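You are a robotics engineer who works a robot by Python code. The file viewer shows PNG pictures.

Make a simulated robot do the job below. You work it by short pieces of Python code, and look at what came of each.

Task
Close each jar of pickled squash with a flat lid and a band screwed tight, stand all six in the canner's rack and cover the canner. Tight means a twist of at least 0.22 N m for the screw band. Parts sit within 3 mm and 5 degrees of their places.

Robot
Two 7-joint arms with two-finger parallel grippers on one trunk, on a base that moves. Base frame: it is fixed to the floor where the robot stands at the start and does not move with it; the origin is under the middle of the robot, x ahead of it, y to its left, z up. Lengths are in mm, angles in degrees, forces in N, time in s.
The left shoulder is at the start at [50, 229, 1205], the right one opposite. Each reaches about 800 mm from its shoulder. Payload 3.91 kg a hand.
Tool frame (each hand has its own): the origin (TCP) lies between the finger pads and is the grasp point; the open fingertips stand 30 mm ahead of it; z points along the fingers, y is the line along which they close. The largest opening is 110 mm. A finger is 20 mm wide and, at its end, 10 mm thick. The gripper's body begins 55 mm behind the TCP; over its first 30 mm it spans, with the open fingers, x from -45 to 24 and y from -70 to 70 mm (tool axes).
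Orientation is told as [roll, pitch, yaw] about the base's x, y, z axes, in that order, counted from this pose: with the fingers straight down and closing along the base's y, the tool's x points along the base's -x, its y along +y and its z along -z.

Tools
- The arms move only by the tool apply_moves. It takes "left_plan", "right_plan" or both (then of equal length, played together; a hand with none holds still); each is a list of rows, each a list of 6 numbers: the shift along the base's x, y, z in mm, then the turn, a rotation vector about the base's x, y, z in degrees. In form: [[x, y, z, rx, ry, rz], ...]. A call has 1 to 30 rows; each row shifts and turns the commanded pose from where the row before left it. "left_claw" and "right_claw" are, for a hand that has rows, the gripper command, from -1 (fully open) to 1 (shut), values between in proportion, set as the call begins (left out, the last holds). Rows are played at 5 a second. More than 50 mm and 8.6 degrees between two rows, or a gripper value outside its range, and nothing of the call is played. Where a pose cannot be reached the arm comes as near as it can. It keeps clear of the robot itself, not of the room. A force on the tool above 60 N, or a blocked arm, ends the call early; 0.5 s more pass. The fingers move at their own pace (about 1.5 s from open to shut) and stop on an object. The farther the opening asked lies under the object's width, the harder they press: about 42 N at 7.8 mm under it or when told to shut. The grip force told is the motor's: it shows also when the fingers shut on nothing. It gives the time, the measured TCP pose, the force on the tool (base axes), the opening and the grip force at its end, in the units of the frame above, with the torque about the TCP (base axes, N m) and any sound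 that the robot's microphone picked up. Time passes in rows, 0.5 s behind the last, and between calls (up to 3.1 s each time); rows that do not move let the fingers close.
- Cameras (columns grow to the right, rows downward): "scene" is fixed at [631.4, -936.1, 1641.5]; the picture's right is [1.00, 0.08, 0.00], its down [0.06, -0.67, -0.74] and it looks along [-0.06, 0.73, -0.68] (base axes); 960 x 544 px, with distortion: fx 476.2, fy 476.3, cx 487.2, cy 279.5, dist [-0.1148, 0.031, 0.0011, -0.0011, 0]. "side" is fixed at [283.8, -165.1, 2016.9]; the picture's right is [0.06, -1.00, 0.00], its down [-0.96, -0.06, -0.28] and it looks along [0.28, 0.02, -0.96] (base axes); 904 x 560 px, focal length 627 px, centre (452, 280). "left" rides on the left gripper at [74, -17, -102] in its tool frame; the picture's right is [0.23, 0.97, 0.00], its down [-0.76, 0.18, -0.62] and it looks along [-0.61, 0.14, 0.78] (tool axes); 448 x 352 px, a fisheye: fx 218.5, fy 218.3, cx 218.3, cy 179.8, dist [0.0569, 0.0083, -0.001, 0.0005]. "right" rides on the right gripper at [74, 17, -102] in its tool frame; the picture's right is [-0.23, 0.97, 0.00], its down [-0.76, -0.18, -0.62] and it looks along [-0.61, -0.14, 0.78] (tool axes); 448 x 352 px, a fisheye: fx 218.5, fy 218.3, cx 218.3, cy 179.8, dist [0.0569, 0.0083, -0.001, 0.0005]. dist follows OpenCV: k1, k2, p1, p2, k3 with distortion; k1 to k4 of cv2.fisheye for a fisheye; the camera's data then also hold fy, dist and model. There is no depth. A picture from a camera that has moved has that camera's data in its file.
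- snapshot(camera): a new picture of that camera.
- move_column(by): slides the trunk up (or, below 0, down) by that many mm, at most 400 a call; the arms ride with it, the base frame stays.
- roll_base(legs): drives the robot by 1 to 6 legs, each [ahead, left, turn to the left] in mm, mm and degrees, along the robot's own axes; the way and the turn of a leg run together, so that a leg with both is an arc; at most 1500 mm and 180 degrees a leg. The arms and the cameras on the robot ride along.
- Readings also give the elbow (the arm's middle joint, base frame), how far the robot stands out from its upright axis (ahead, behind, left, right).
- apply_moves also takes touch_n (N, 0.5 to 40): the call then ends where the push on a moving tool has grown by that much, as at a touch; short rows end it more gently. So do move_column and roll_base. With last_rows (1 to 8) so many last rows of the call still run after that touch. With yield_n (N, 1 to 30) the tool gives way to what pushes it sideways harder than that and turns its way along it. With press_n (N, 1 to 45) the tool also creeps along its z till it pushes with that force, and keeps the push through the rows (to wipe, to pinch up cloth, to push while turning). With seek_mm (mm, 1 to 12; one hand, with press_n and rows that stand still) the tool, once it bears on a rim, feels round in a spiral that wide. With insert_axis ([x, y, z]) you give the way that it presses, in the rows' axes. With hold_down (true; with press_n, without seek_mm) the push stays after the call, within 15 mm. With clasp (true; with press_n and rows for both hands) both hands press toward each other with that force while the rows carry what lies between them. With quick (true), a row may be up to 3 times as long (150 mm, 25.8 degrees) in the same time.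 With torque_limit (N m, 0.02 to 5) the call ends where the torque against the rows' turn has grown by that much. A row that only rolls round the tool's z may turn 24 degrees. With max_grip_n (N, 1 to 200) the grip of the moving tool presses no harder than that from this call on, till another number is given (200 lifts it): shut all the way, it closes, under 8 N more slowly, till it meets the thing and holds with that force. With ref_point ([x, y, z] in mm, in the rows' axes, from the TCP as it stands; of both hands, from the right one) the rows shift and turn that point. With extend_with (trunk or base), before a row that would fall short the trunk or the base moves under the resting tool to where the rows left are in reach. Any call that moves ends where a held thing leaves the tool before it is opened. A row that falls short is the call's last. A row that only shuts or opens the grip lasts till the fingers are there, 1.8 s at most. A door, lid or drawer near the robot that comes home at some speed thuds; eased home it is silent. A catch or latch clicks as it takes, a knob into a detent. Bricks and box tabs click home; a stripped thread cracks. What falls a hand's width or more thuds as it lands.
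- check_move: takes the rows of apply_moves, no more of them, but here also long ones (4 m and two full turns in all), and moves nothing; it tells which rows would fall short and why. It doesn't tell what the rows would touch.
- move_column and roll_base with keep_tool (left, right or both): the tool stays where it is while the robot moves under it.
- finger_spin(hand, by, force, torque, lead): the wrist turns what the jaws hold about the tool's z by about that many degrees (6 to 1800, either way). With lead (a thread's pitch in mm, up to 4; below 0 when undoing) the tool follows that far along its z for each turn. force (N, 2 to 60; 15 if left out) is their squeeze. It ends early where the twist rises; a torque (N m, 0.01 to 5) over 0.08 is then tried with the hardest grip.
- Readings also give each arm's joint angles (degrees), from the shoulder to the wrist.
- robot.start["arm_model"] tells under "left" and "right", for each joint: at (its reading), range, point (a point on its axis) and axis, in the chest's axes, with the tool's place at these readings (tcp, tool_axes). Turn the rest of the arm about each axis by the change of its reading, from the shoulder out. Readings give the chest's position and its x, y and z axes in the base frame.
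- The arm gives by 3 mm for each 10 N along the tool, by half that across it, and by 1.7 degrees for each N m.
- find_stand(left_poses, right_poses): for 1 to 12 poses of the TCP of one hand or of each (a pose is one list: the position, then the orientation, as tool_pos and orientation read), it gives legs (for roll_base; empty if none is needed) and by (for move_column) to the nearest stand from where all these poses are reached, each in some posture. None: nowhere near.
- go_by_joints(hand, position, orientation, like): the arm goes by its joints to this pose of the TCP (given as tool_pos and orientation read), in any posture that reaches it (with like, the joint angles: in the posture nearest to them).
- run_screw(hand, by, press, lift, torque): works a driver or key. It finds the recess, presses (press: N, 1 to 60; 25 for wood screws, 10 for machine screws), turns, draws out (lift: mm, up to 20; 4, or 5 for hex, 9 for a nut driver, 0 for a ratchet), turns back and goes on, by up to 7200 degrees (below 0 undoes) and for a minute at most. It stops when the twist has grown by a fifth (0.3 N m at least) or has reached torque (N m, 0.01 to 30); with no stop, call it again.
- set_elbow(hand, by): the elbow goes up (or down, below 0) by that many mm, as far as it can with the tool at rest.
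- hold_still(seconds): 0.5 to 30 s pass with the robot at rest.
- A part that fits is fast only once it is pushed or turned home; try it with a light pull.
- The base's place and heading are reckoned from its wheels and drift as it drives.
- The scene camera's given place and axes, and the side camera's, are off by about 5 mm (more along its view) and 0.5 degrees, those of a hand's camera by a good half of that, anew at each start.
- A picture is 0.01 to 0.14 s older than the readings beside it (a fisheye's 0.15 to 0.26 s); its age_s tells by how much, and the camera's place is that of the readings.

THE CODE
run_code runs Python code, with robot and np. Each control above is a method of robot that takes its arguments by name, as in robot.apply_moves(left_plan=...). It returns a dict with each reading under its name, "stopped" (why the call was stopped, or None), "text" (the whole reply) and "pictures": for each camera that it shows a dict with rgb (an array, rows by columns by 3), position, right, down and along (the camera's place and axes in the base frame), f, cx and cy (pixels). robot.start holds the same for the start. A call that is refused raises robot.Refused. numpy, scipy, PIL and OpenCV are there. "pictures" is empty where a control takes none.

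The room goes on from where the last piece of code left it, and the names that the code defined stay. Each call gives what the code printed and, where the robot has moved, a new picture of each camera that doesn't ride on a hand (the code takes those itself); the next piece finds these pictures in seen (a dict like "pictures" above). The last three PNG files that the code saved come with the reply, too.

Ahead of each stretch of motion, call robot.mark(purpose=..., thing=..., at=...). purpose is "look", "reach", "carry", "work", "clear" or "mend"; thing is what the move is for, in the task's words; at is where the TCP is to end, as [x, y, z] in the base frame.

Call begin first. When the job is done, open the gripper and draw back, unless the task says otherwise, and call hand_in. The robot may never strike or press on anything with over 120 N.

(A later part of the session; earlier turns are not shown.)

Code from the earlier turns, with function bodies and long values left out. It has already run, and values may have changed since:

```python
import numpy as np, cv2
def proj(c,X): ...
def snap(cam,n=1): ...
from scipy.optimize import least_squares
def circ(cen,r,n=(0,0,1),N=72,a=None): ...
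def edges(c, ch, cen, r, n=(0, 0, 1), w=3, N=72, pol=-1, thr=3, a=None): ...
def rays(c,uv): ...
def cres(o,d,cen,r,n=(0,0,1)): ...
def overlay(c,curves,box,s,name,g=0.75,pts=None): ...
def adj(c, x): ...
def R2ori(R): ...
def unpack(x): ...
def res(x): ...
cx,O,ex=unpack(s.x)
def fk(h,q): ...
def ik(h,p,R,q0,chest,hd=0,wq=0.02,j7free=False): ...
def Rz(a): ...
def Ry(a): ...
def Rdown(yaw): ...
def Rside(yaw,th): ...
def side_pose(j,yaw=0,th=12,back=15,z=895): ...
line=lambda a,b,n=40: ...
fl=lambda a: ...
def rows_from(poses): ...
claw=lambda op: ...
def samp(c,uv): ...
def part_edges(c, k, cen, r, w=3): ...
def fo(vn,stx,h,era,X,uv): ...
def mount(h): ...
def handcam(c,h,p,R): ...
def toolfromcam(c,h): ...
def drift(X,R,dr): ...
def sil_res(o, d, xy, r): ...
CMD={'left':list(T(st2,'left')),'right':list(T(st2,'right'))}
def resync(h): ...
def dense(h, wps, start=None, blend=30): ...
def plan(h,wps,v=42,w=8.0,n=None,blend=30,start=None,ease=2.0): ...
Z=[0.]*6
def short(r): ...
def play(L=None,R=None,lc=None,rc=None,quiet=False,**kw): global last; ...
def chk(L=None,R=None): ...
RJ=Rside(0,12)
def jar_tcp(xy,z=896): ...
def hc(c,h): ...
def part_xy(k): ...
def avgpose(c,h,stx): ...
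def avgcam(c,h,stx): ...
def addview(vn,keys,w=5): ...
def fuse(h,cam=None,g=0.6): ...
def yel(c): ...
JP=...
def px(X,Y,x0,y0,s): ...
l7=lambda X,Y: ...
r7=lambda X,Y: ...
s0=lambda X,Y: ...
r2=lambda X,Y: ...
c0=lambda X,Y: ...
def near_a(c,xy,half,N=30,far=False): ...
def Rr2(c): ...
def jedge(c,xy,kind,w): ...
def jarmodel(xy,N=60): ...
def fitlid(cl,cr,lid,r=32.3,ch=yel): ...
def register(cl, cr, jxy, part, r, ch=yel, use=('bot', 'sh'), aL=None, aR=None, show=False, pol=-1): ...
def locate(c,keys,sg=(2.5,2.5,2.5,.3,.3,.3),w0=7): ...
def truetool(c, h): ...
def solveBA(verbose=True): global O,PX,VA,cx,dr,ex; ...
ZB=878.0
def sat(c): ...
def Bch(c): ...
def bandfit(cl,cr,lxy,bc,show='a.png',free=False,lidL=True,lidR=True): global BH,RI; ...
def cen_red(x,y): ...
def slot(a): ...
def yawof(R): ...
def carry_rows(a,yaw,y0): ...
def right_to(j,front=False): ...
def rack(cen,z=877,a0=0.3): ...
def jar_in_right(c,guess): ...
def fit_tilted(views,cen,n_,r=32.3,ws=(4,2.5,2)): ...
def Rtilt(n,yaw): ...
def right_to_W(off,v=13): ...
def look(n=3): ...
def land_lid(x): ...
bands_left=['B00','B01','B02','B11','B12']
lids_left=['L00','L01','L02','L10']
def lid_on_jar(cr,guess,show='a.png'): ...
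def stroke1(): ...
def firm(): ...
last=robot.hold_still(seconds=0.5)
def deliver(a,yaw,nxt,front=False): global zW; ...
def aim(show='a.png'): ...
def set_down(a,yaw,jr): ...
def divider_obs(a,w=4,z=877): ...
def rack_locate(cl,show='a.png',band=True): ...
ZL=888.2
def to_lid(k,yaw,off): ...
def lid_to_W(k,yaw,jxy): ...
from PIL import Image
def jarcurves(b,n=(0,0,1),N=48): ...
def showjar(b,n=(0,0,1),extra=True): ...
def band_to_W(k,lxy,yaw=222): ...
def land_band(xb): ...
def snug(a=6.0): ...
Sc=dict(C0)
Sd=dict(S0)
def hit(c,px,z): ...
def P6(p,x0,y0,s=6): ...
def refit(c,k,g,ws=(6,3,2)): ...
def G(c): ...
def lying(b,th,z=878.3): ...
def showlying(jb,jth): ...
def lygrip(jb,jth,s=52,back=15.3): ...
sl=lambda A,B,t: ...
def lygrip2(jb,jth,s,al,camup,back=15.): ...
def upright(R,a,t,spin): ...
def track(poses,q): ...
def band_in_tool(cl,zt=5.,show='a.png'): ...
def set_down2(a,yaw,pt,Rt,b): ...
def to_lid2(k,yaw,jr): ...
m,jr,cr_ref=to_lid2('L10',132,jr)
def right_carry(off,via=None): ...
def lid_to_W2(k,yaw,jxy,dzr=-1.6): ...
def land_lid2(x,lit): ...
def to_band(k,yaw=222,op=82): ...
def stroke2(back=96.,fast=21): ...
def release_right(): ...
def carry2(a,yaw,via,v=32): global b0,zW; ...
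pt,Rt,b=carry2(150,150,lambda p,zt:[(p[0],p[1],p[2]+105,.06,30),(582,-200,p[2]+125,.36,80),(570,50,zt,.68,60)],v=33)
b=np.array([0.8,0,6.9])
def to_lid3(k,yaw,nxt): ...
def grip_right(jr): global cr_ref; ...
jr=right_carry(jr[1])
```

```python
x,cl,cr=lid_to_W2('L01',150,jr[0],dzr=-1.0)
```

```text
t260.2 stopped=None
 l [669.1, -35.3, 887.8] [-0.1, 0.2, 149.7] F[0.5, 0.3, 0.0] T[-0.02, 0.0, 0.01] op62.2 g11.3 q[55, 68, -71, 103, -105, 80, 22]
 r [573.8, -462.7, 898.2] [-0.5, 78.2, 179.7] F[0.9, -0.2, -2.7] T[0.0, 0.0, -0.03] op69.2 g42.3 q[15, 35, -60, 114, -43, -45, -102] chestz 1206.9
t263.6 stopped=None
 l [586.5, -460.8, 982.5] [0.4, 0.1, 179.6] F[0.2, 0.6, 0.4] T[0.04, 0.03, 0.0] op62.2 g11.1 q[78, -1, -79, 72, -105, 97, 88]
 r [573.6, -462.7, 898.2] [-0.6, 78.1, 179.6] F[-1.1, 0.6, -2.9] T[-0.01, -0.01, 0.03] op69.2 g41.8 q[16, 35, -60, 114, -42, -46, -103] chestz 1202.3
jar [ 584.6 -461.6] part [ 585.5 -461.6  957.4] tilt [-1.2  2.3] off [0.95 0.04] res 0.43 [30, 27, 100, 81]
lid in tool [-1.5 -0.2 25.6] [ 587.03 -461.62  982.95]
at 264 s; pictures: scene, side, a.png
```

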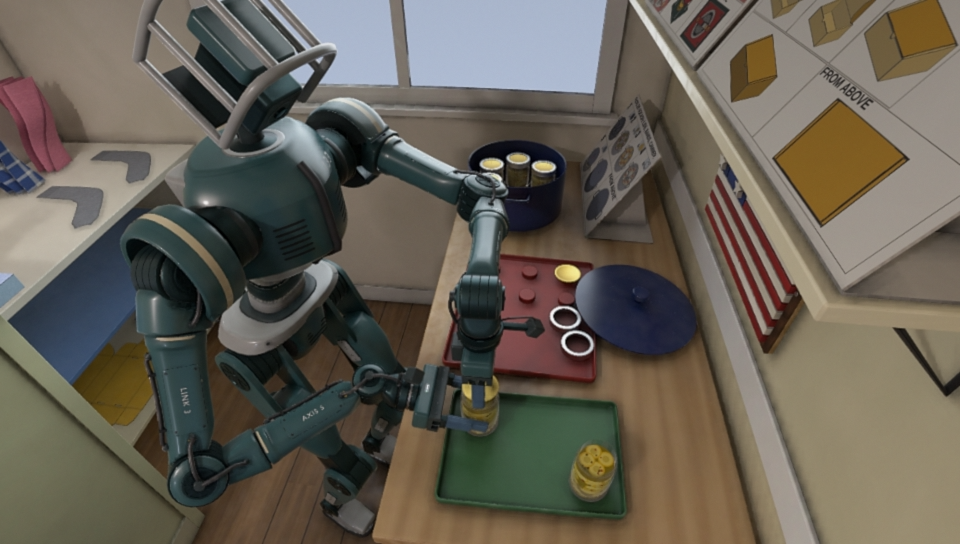

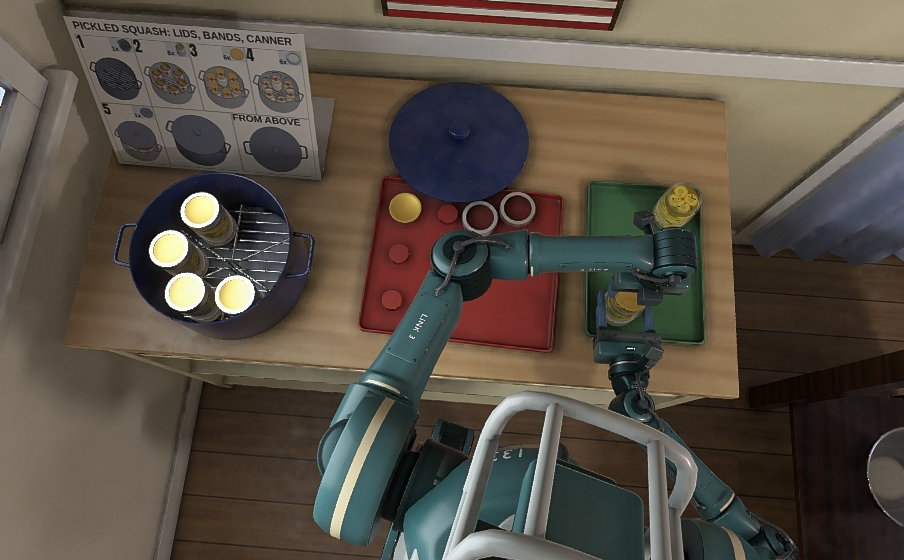

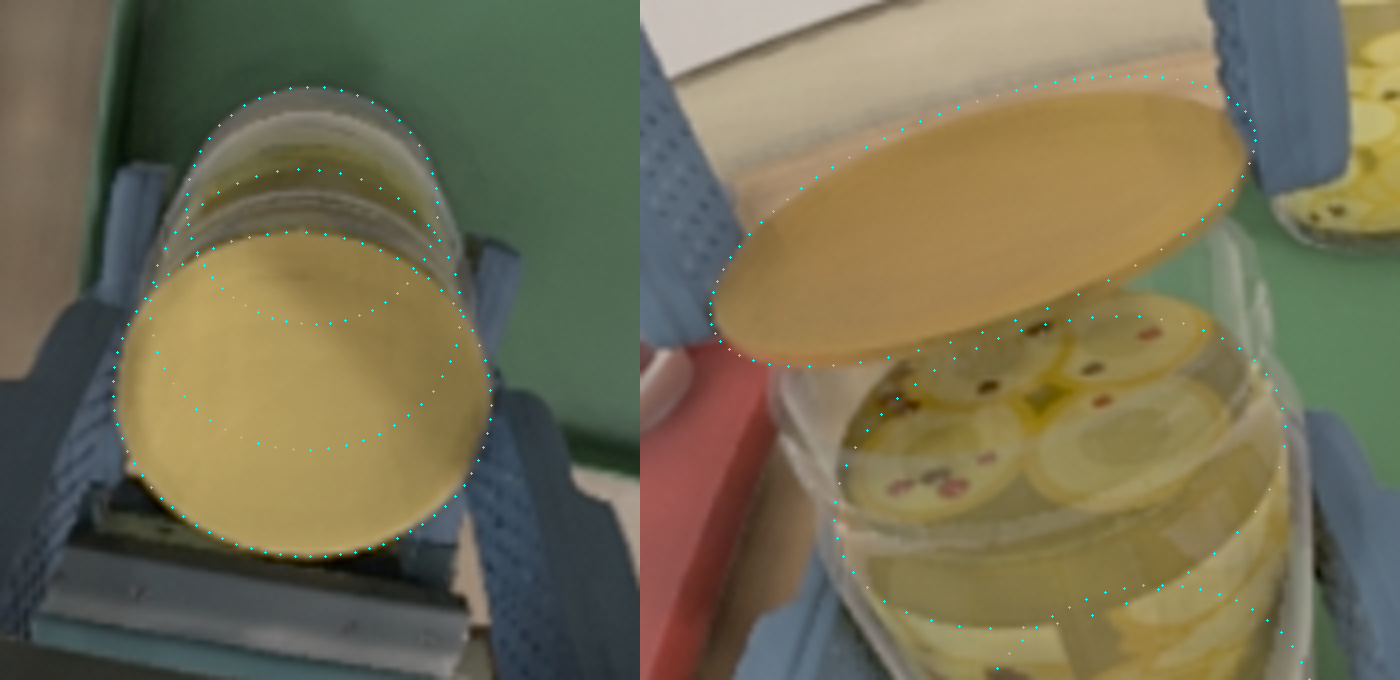

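```python
for g_ in ([585.5,-461.6,955.5],[584.5,-461.6,956.3]):
    x=register(cl,cr,np.array([585.2,-462.]),g_,32.3,use=('bot',),show='a.png')
    pt,Rt=truetool(adj(cl,x[7:13]),'L'); print('lid in tool',(Rt.T@(x[2:5]-pt)).round(1),pt)
```

```text
jar [ 584.8 -461.8] part [ 585.7 -461.6  957.1] tilt [-0.4  0.8] off [0.93 0.26] res 0.29 [30, 27, 100, 85]
lid in tool [-1.7 -0.1 26. ] [ 587.41 -461.44  983.04]
jar [ 584.7 -461.7] part [ 585.7 -461.5  957.5] tilt [-1.3  2.1] off [1.03 0.16] res 0.42 [30, 27, 100, 84]
lid in tool [-1.5 -0.2 25.4] [ 587.2  -461.56  982.93]
at 264 s; pictures: a.png
```

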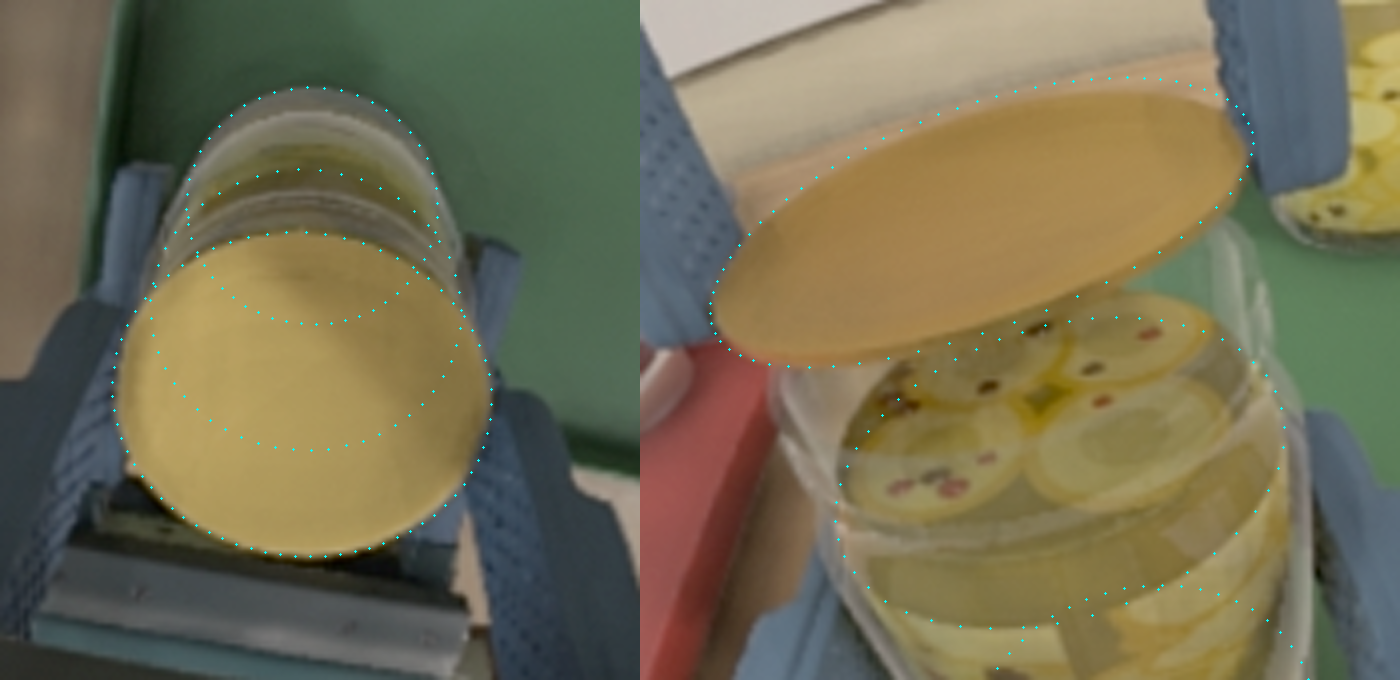

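```python
x=register(cl,cr,np.array([585.2,-462.]),[585.5,-461.6,955.5],32.3,use=('bot',))
x_=x.copy(); x_[:2]+=[0.3,0.4]
x=land_lid2(x_,26.0)
```

```text
jar [ 584.8 -461.8] part [ 585.7 -461.6  957.1] tilt [-0.4  0.8] off [0.93 0.26] res 0.29 [30, 27, 100, 85]
t264.9 stopped=None
 l [587.2, -460.9, 973.6] [-0.2, 0.0, 179.6] F[1.2, 0.4, 1.1] T[0.0, 0.01, 0.01] op62.2 g11.0 q[77, -1, -79, 72, -106, 96, 88]
 r [573.6, -462.7, 898.2] [-0.5, 78.2, 179.6] F[-0.6, -0.9, -2.4] T[-0.02, 0.0, 0.02] op69.2 g42.0 q[16, 35, -60, 114, -42, -46, -103] chestz 1202.3
jar [ 584.9 -461.9] part [ 585.4 -461.3  948.2] tilt [0.4 0.3] off [0.45 0.69] res 0.26 [30, 29, 100, 91]
at 265 s; pictures: scene, side, a.png
```

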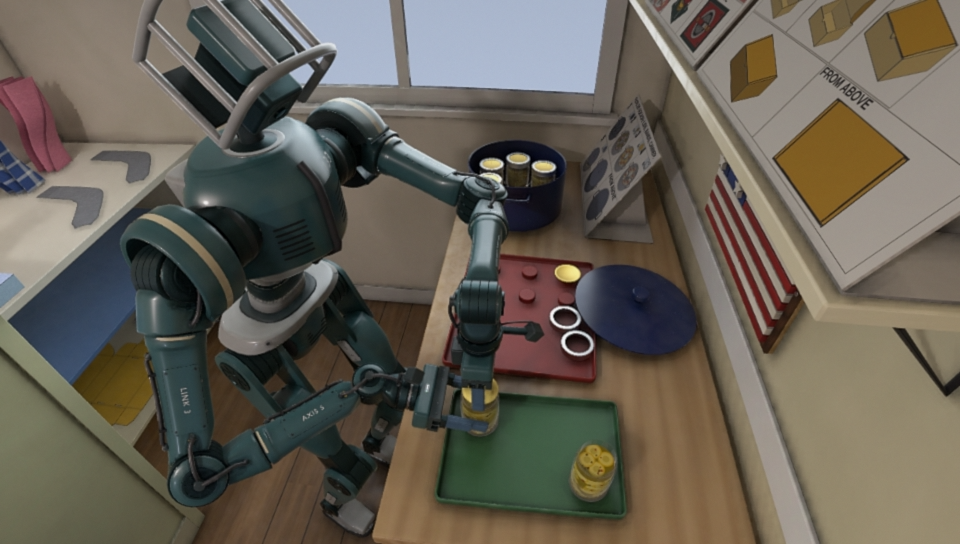

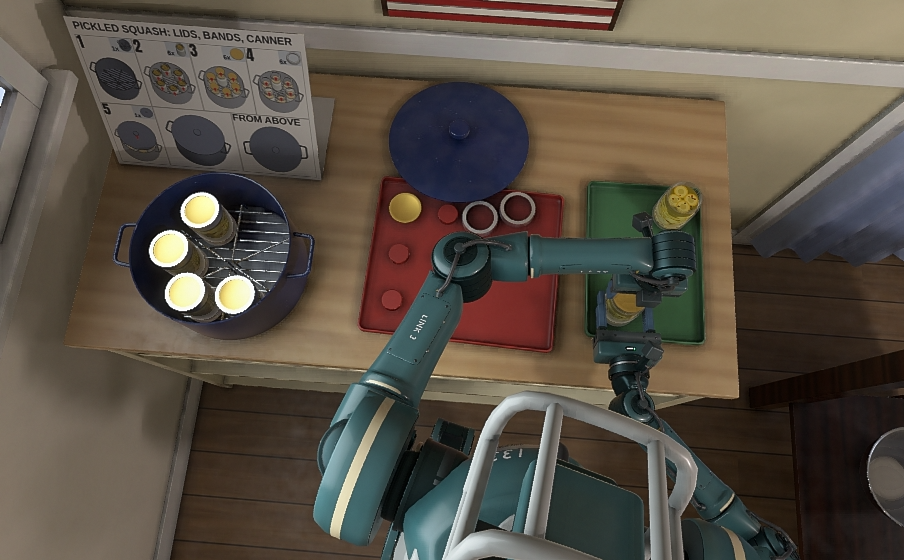

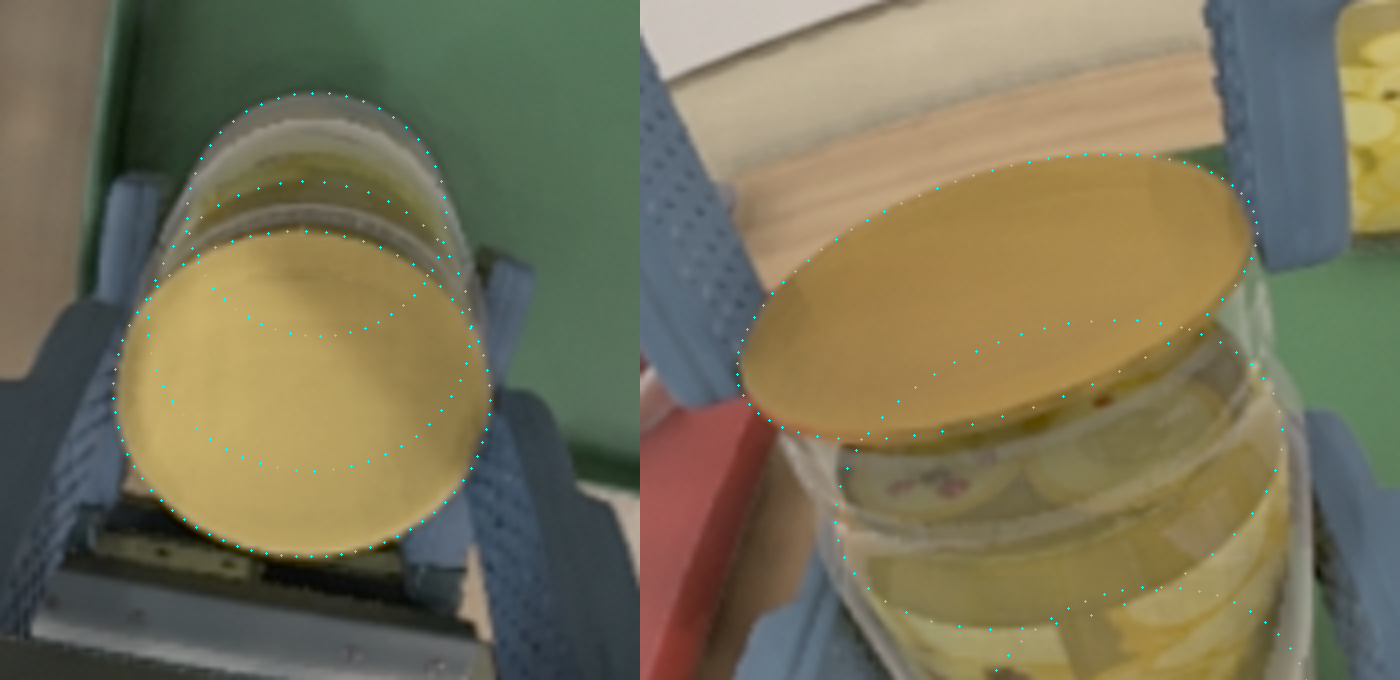

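```python
S4=snap('scene',4); C4=snap('side',4); Sc['rgb']=S4['rgb']; Sd['rgb']=C4['rgb']
# cover rim fit from both fixed cameras
def covfit(cams,x0):
    x=np.array(x0,float)
    for w in (5,3,2):
        ob=[]
        for c in cams:
            a=c['rgb'].astype(float); ch=a[:,:,2]-a[:,:,0]
            e=edges(c,ch,x[:3],144.3,(x[3],x[4],1),w=w,N=150,thr=4); ob.append((c,rays(c,e),e))
        s=least_squares(lambda p:np.concatenate([cres(c['position'],d,p[:3],144.3,(p[3],p[4],1)) for c,d,e in ob]),x,loss='cauchy',f_scale=0.7); x=s.x
    return x,np.median(np.abs(s.fun)),[len(o[2]) for o in ob]
xc,m_,n_=covfit([Sc,Sd],[917,-138,858,0.065,0]); print(xc.round(3),m_,n_)
def ortho_view(c,z,x0=690,x1=870,y0=-360,y1=-110,s=4):
    xs=np.arange(x1,x0,-1/s); ys=np.arange(y1,y0,-1/s); X,Y=np.meshgrid(xs,ys,indexing='ij')
    p=proj(c,np.c_[X.ravel(),Y.ravel(),np.full(X.size,z)]).reshape(*X.shape,2).astype(np.float32)
    im=cv2.remap(c['rgb'],p[...,0],p[...,1],cv2.INTER_CUBIC)
    for gx in range(int(np.ceil(x0/20)*20),x1,20): cv2.line(im,(0,int((x1-gx)*s)),(12,int((x1-gx)*s)),(0,255,255)); cv2.putText(im,str(gx),(14,int((x1-gx)*s)+4),0,0.4,(0,255,255))
    for gy in range(int(np.ceil(y0/20)*20),y1,20): cv2.line(im,(int((y1-gy)*s),0),(int((y1-gy)*s),12),(0,255,255)); cv2.putText(im,str(gy),(int((y1-gy)*s)-14,24),0,0.4,(0,255,255))
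    return im,(lambda P:np.c_[(y1-P[:,1])*s,(x1-P[:,0])*s])
def finger_boxes(q,yaw,op,th=10):
    R=Rdown(yaw); out=[]
    for sg in (1,-1): out.append(np.array([np.r_[q,0]+R@[a,sg*b,0] for a,b in ((-10,op/2),(10,op/2),(10,op/2+th),(-10,op/2+th))]))
    return out
im,tp=ortho_view(Sd,853)
for k,yaw,op in (('B12',247,77),('B02',212,80)):
    for B in finger_boxes(part_xy(k),yaw,op): cv2.polylines(im,[tp(B).round().astype(np.int32)],True,(0,255,0) if k=='B12' else (255,255,0),1)
for X in [circ(xc[:3],144.3,(xc[3],xc[4],1),N=300)]+[circ(O[k][0],35.3,N=70) for k in bands_left]:
    for p in tp(X): cv2.circle(im,(int(p[0]),int(p[1])),1,(0,255,255),-1)
Image.fromarray(im).save('a.png')
im2,_=ortho_view(Sc,853); Image.fromarray(im2).save('b.png')
```

```text
[ 918.24 -138.31  859.08    0.08   -0.01] 0.2790948158635729 [141, 150]
at 265 s; pictures: a.png, b.png
```

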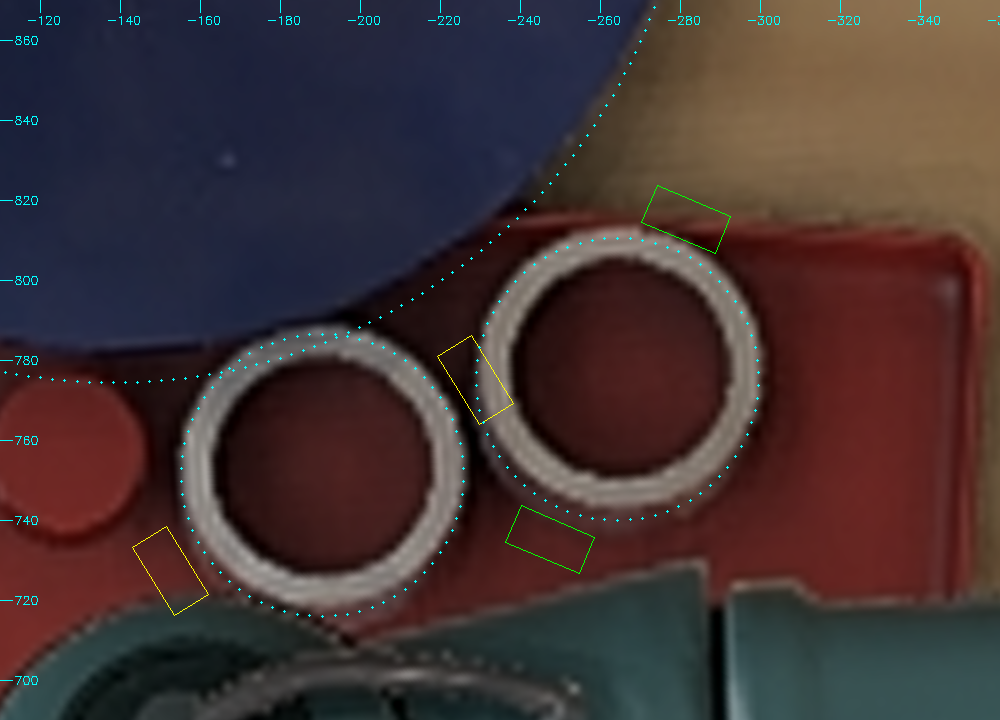

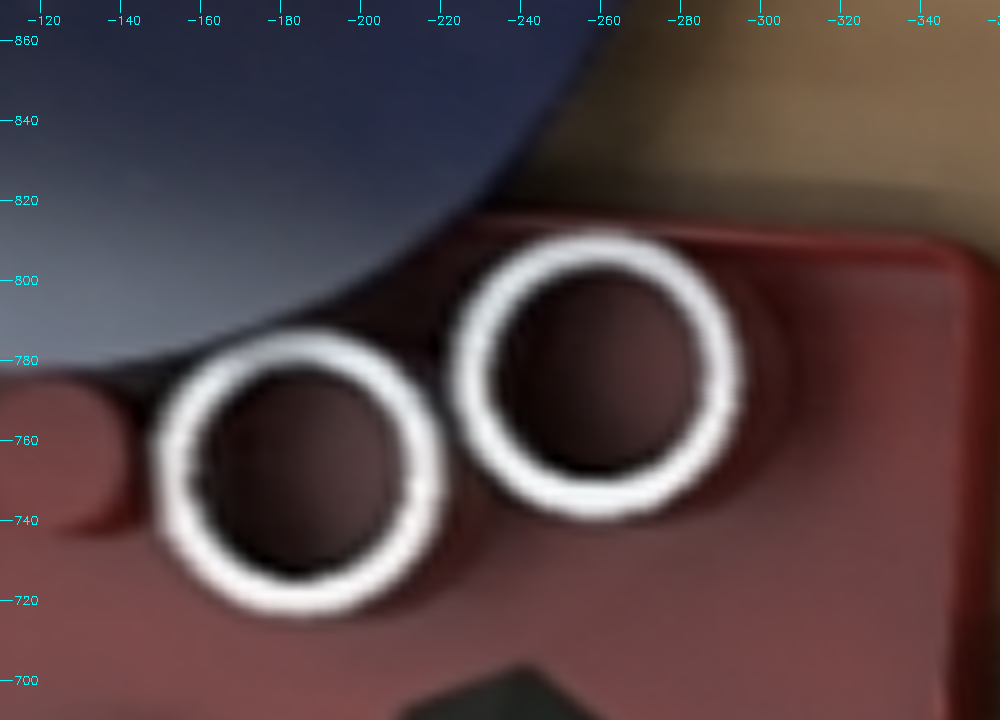

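```python
m,cam_b,cr=to_band('B12',yaw=252,op=82)
lxy,cen,n_=lid_on_jar(cr,x[:2]); print(x[:2],cen)
```

```text
t269.1 stopped=None
 l [775.3, -263.0, 906.8] [0.1, 0.2, -108.2] F[-0.5, 1.0, 0.4] T[-0.02, 0.01, 0.02] op82.0 g0.1 q[71, 22, -74, 58, -110, 88, 124]
 r [573.6, -462.6, 898.2] [-0.5, 78.1, 179.7] F[-0.5, 0.1, -2.8] T[0.01, 0.01, -0.01] op69.2 g42.0 q[16, 35, -60, 114, -42, -46, -103] chestz 1202.3
true-cmd [-0.87  0.27 -0.8 ] 0.08 [('B02', 29), ('B12', 37)]
jar [ 585.5 -462.1] lid off [1.13 0.84] z 944.4 tilt [-0.1  0.2]
[ 584.93 -461.94] [ 586.67 -461.26  944.38]
at 269 s; pictures: scene, side, b.png, a.png
```

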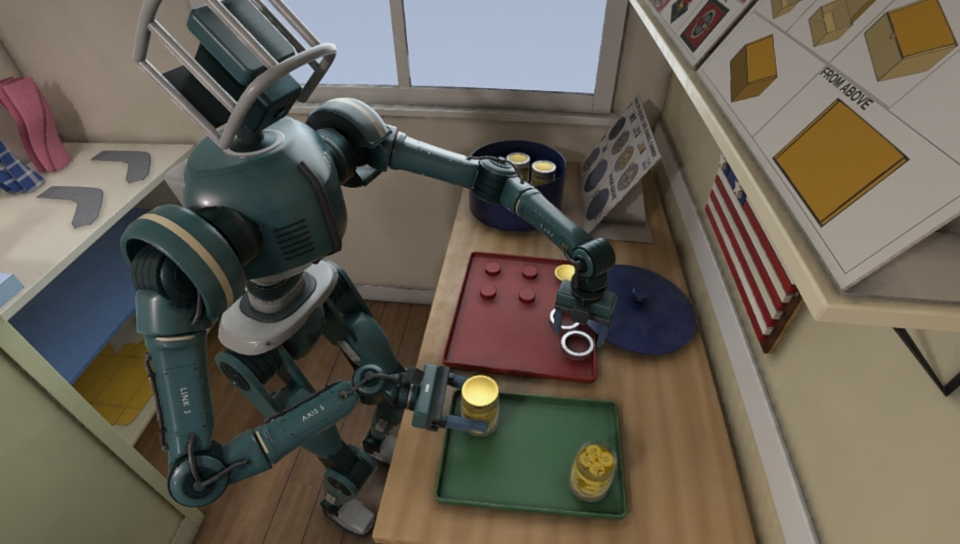

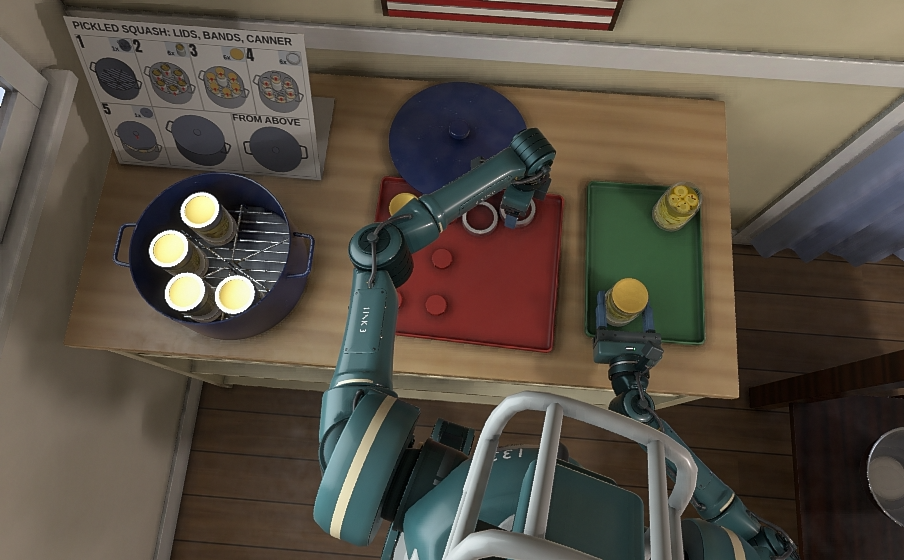

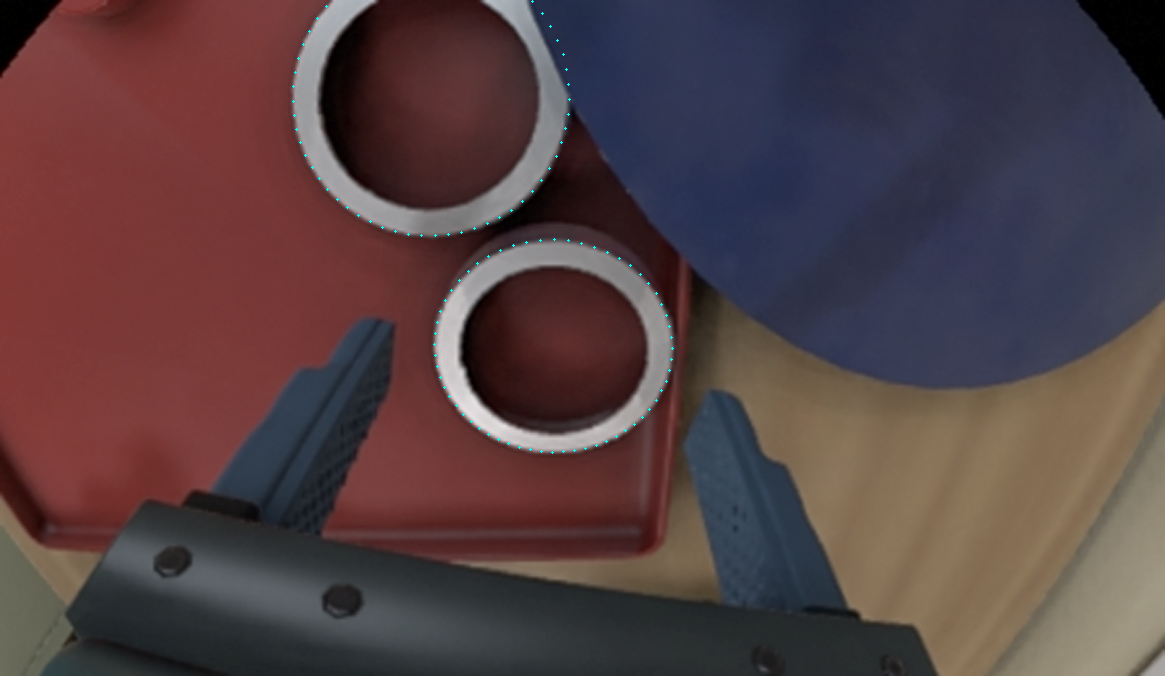

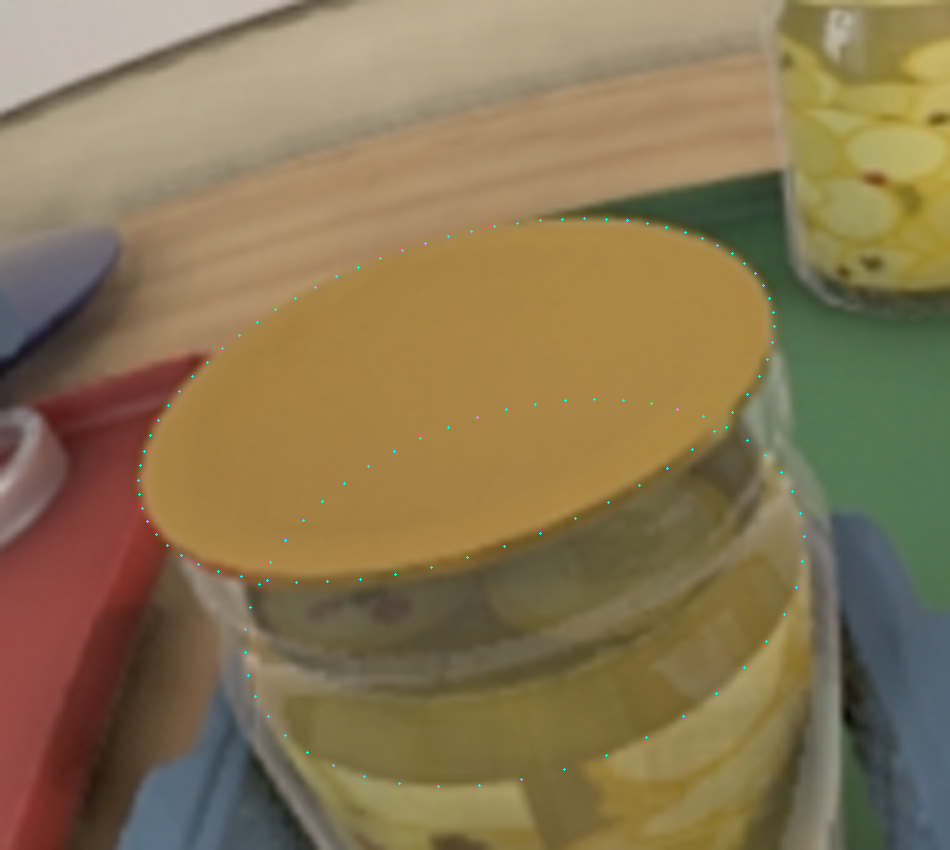

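```python
q=part_xy('B12')
play(plan('left',[(np.r_[q,889.5],Rdown(252))],v=12),quiet=True)
play([[0,0,-1.2,0,0,0]]*5+[[0,0,0.9,0,0,0],Z],touch_n=2.5,last_rows=2)
cl,cr=look(3); a,m,n=locate(cl,bands_left,w0=4); pt,Rt=truetool(a,'L'); print(pt,m,n,'band in tool',Rt.T@(np.array(O['B12'][0])-pt))
overlay(a,[circ(O[j][0],O[j][1],N=60) for j in bands_left],(110,40,340,220),5,'a.png',0.8);
```

```text
t271.9 stopped=None
 l [774.0, -265.1, 888.9] [0.1, 0.2, -108.3] F[0.6, 1.2, 0.1] T[0.02, 0.0, 0.01] op82.0 g0.0 q[70, 21, -74, 56, -110, 86, 123]
 r [573.6, -462.6, 898.2] [-0.5, 78.1, 179.7] F[-0.5, 0.8, -2.5] T[-0.02, 0.01, 0.01] op69.2 g41.6 q[16, 35, -60, 114, -42, -46, -103] chestz 1202.3
  ! a touch in row 4; it went on from row 6
[ 775.94 -265.54  887.92] 0.06275578501597621 [('B02', 28), ('B12', 37)] band in tool [ 0.73 -1.13 28.11]
at 272 s; pictures: scene, side, a.png
```

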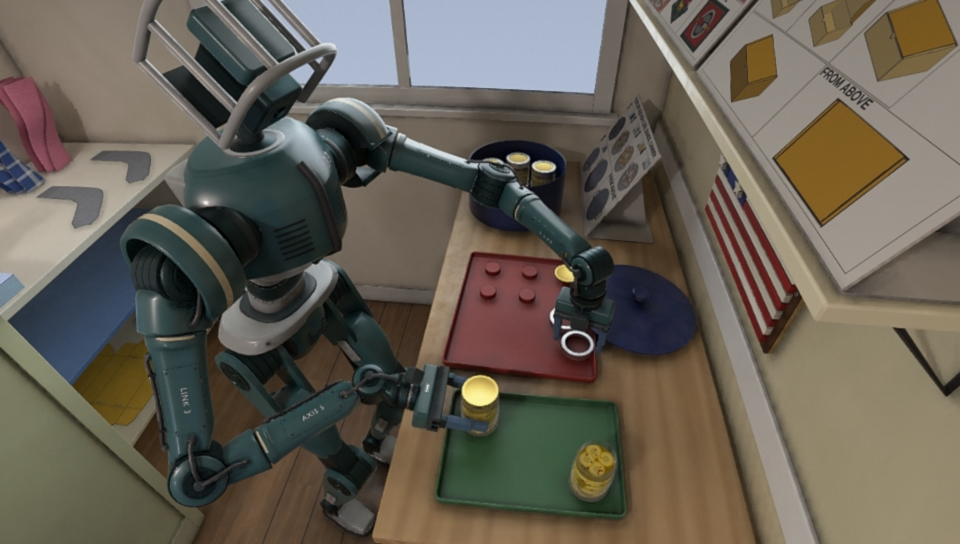

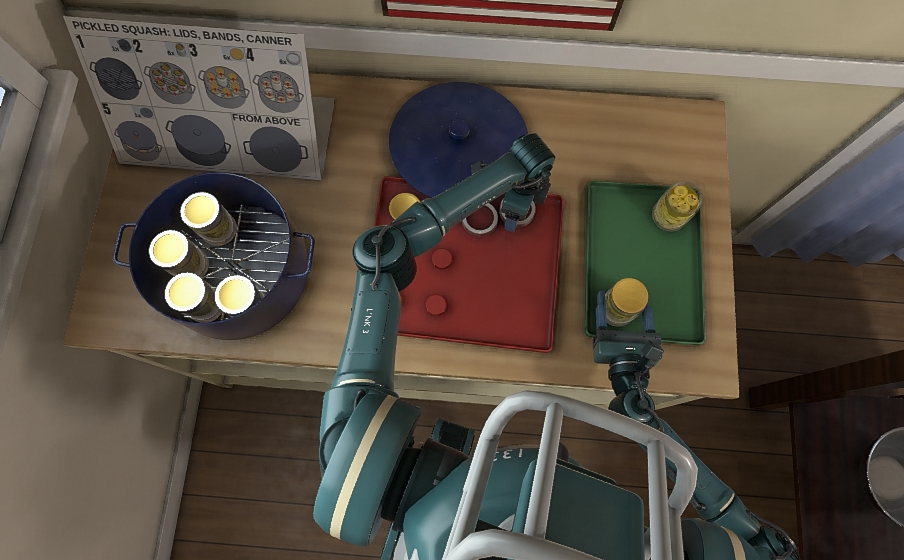

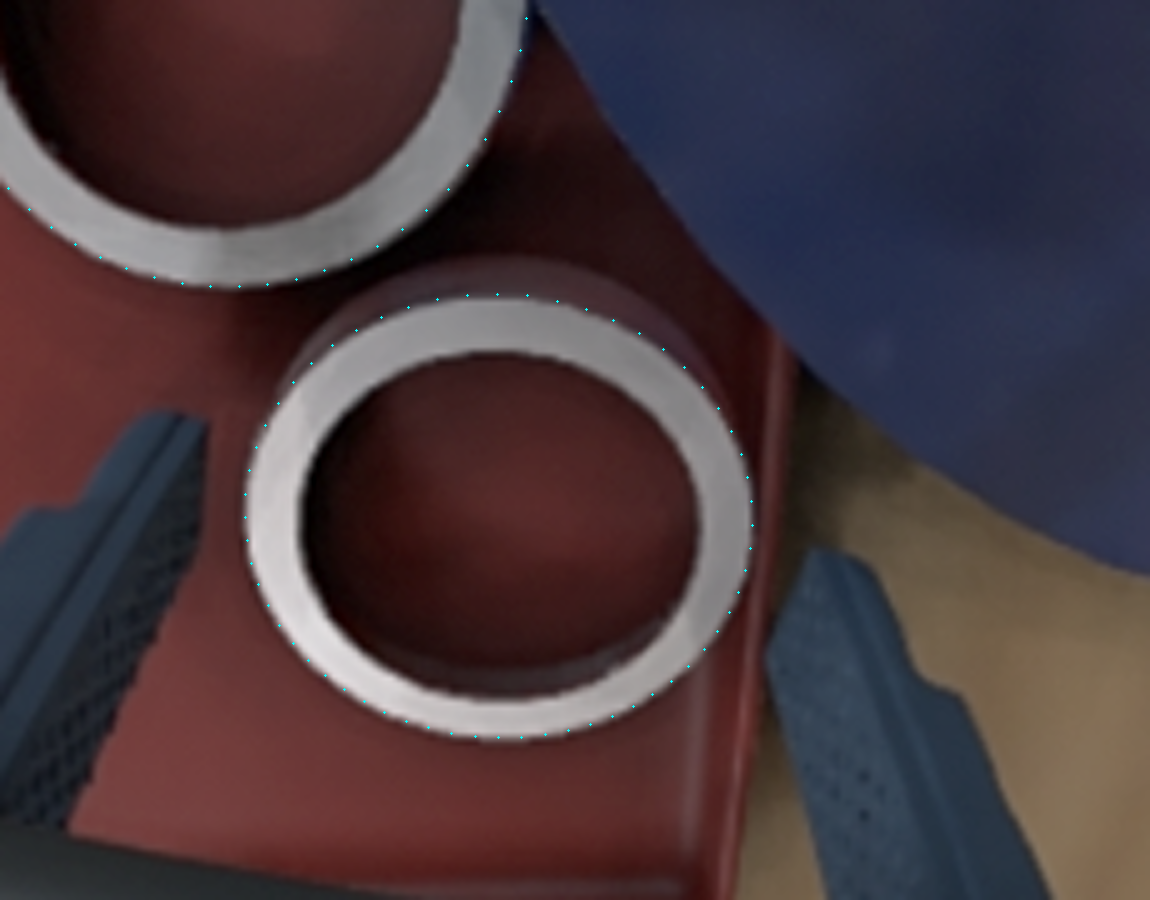

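```python
robot.mark(purpose='mend',thing="band pushed against the tray's rim",at=fl([750.2,-271.4,887.4]))
play([[-0.4,0.5,-0.5,0,0,0],Z,Z,Z,Z],lc=1.0,max_grip_n=10)
assert 62<last['left_opening']<73
w_=np.array([.5,1,1,1,1,.5]); w_/=w_.sum()
play([fl([-25*t,-7*t,0,0,0,0]) for t in w_]+[Z,Z])
cl,cr=look(3); a,m,n=locate(cl,['B02'],w0=5,sg=(1.5,1.5,1.0,.15,.15,.15)); pt,Rt=truetool(a,'L'); print(pt,m,n)
r_=refit(a,'B12',pt[:2],(8,4,2)); print(r_)
overlay(a,[circ(O['B02'][0],34.8,N=60),circ([*r_[0],859.8],34.8,N=60)],(110,20,340,220),5,'a.png',0.8);
```

```text
t274.1 stopped=None
 l [775.4, -264.7, 888.1] [0.0, 0.1, -107.7] F[0.9, 0.1, -0.1] T[-0.01, 0.0, 0.0] op69.3 g8.3 q[70, 21, -74, 56, -110, 86, 123]
 r [573.6, -462.6, 898.2] [-0.5, 78.1, 179.7] F[0.4, 1.3, -2.2] T[0.0, -0.02, 0.01] op69.2 g41.8 q[16, 35, -60, 114, -42, -46, -103] chestz 1202.3
t275.8 stopped=None
 l [748.3, -271.4, 888.6] [0.0, 0.2, -107.7] F[0.3, -0.3, 0.1] T[0.02, 0.0, -0.04] op69.3 g8.5 q[68, 23, -74, 65, -111, 87, 129]
 r [573.6, -462.7, 898.2] [-0.5, 78.1, 179.7] F[-0.5, -0.1, -2.1] T[-0.03, 0.01, 0.04] op69.2 g41.3 q[16, 35, -60, 114, -42, -46, -103] chestz 1202.3
[ 748.99 -271.33  888.75] 0.07198585814728514 [('B02', 40)]
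(array([ 750. , -267.6]), 30, np.float64(0.09))
at 276 s; pictures: scene, side, a.png
```

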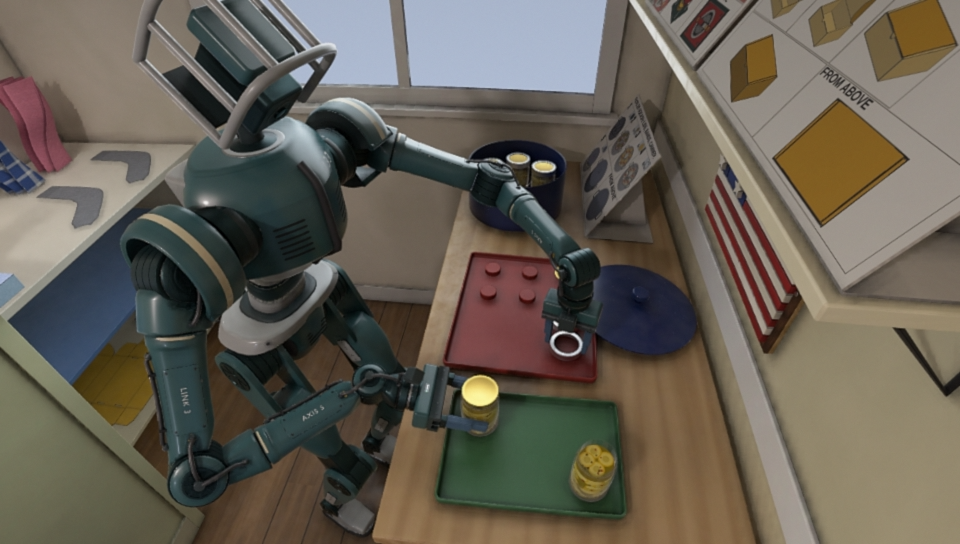

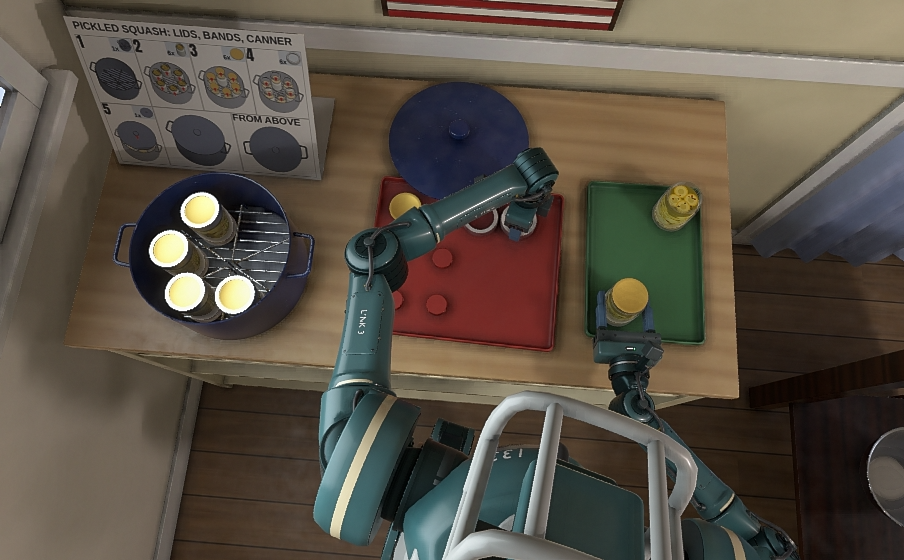

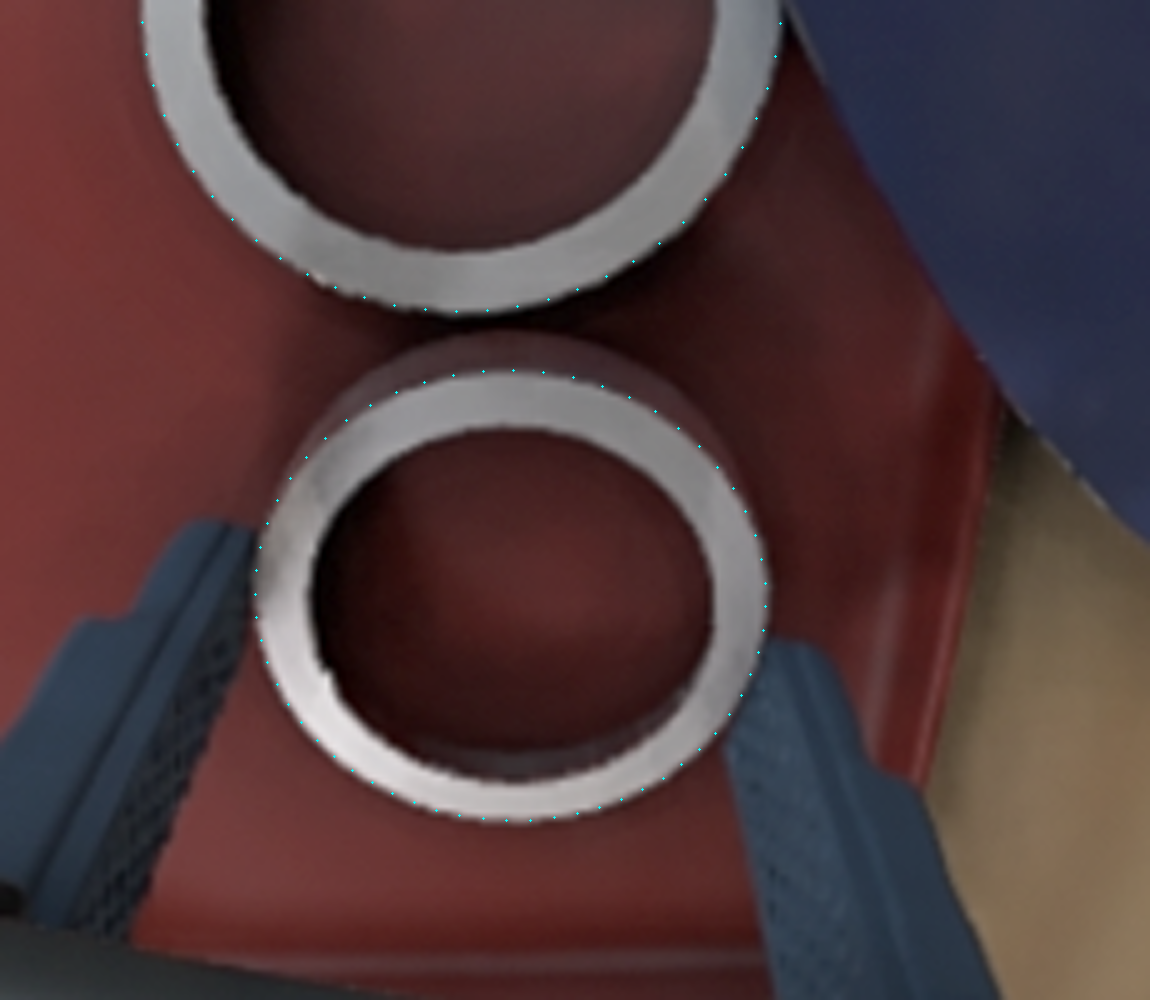

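```python
O['B12']=([750.0,-267.6,O['B12'][0][2]],O['B12'][1],O['B12'][2]); CMD['left']=[pt.copy(),Rt.copy()]
robot.mark(purpose='reach',thing='band',at=[750,-267.6,ZB])
play([Z,Z,Z,Z],lc=claw(79),quiet=True); assert last['left_opening']>76
lxy=np.array([585.3,-461.6])
def band_to_W2(k,lxy,yaw,out=None):
    q=part_xy(k)
    play(plan('left',[(np.r_[q,ZB],Rdown(yaw))],v=10),quiet=True)
    play([Z],lc=1.0,max_grip_n=200); assert 64<last['left_opening']<72
    bands_left.remove(k); p=CMD['left'][0].copy(); u=(q-lxy)/np.linalg.norm(q-lxy)
    f=lambda t:Rdown(yaw+(255-yaw)*t)
    w=[(p+[0,0,60],f(.1),35)] if out is None else [(p+[out[0],out[1],3],f(0),5),(p+[out[0]*1.8,out[1]*1.8,60],f(.1),35)]
    Lr=plan('left',w+[(np.r_[lxy+u*105,1000],f(.65),35),(np.r_[lxy,1003],f(1),14),(np.r_[lxy,986],f(1))],v=36,ease=2.5 if out is None else 5)+[Z,Z]
    assert chk(Lr)
    robot.mark(purpose='carry',thing='band onto the jar',at=fl(np.r_[lxy,969]))
    play(Lr); cl,cr=look()
    return bandfit(cl,cr,lxy,[*lxy,967],show='c.png')
xb,pt,Rt=band_to_W2('B12',lxy,252)
```

```text
t279.2 stopped=None
 l [752.3, -266.7, 877.7] [0.2, -0.1, -108.2] F[-0.3, 0.1, 0.5] T[-0.02, -0.01, 0.01] op68.9 g42.0 q[67, 24, -75, 64, -111, 86, 128]
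 r [573.6, -462.7, 898.2] [-0.5, 78.1, 179.7] F[0.2, 0.0, -2.6] T[-0.01, 0.0, -0.01] op69.2 g41.8 q[16, 35, -60, 114, -42, -46, -103] chestz 1202.3
t282.3 stopped=None
 l [587.5, -461.4, 985.8] [-0.1, -0.5, -105.3] F[-0.4, -0.1, 0.5] T[0.0, 0.01, 0.0] op68.9 g41.9 q[75, -1, -75, 72, -109, 100, 162]
 r [573.7, -462.7, 898.2] [-0.5, 78.1, 179.7] F[-0.9, 1.0, -1.6] T[0.0, 0.0, 0.03] op69.2 g41.4 q[16, 35, -60, 114, -42, -46, -103] chestz 1202.3
lid [ 585.7 -461.6] band [ 586.7 -461.6  966.5] tilt [-0.   0.3] off [0.98 0.02] h,ri [15.7 27.8] res 0.22 [('top', 50), ('in', 60), ('lid', 36), ('low', 30), ('top', 14), ('lid', 30), ('sh', 28)]
 band in tool [-0.4 -0.1 18.9] tool [ 586.9 -461.   985.4]
at 282 s; pictures: scene, side, c.png
```

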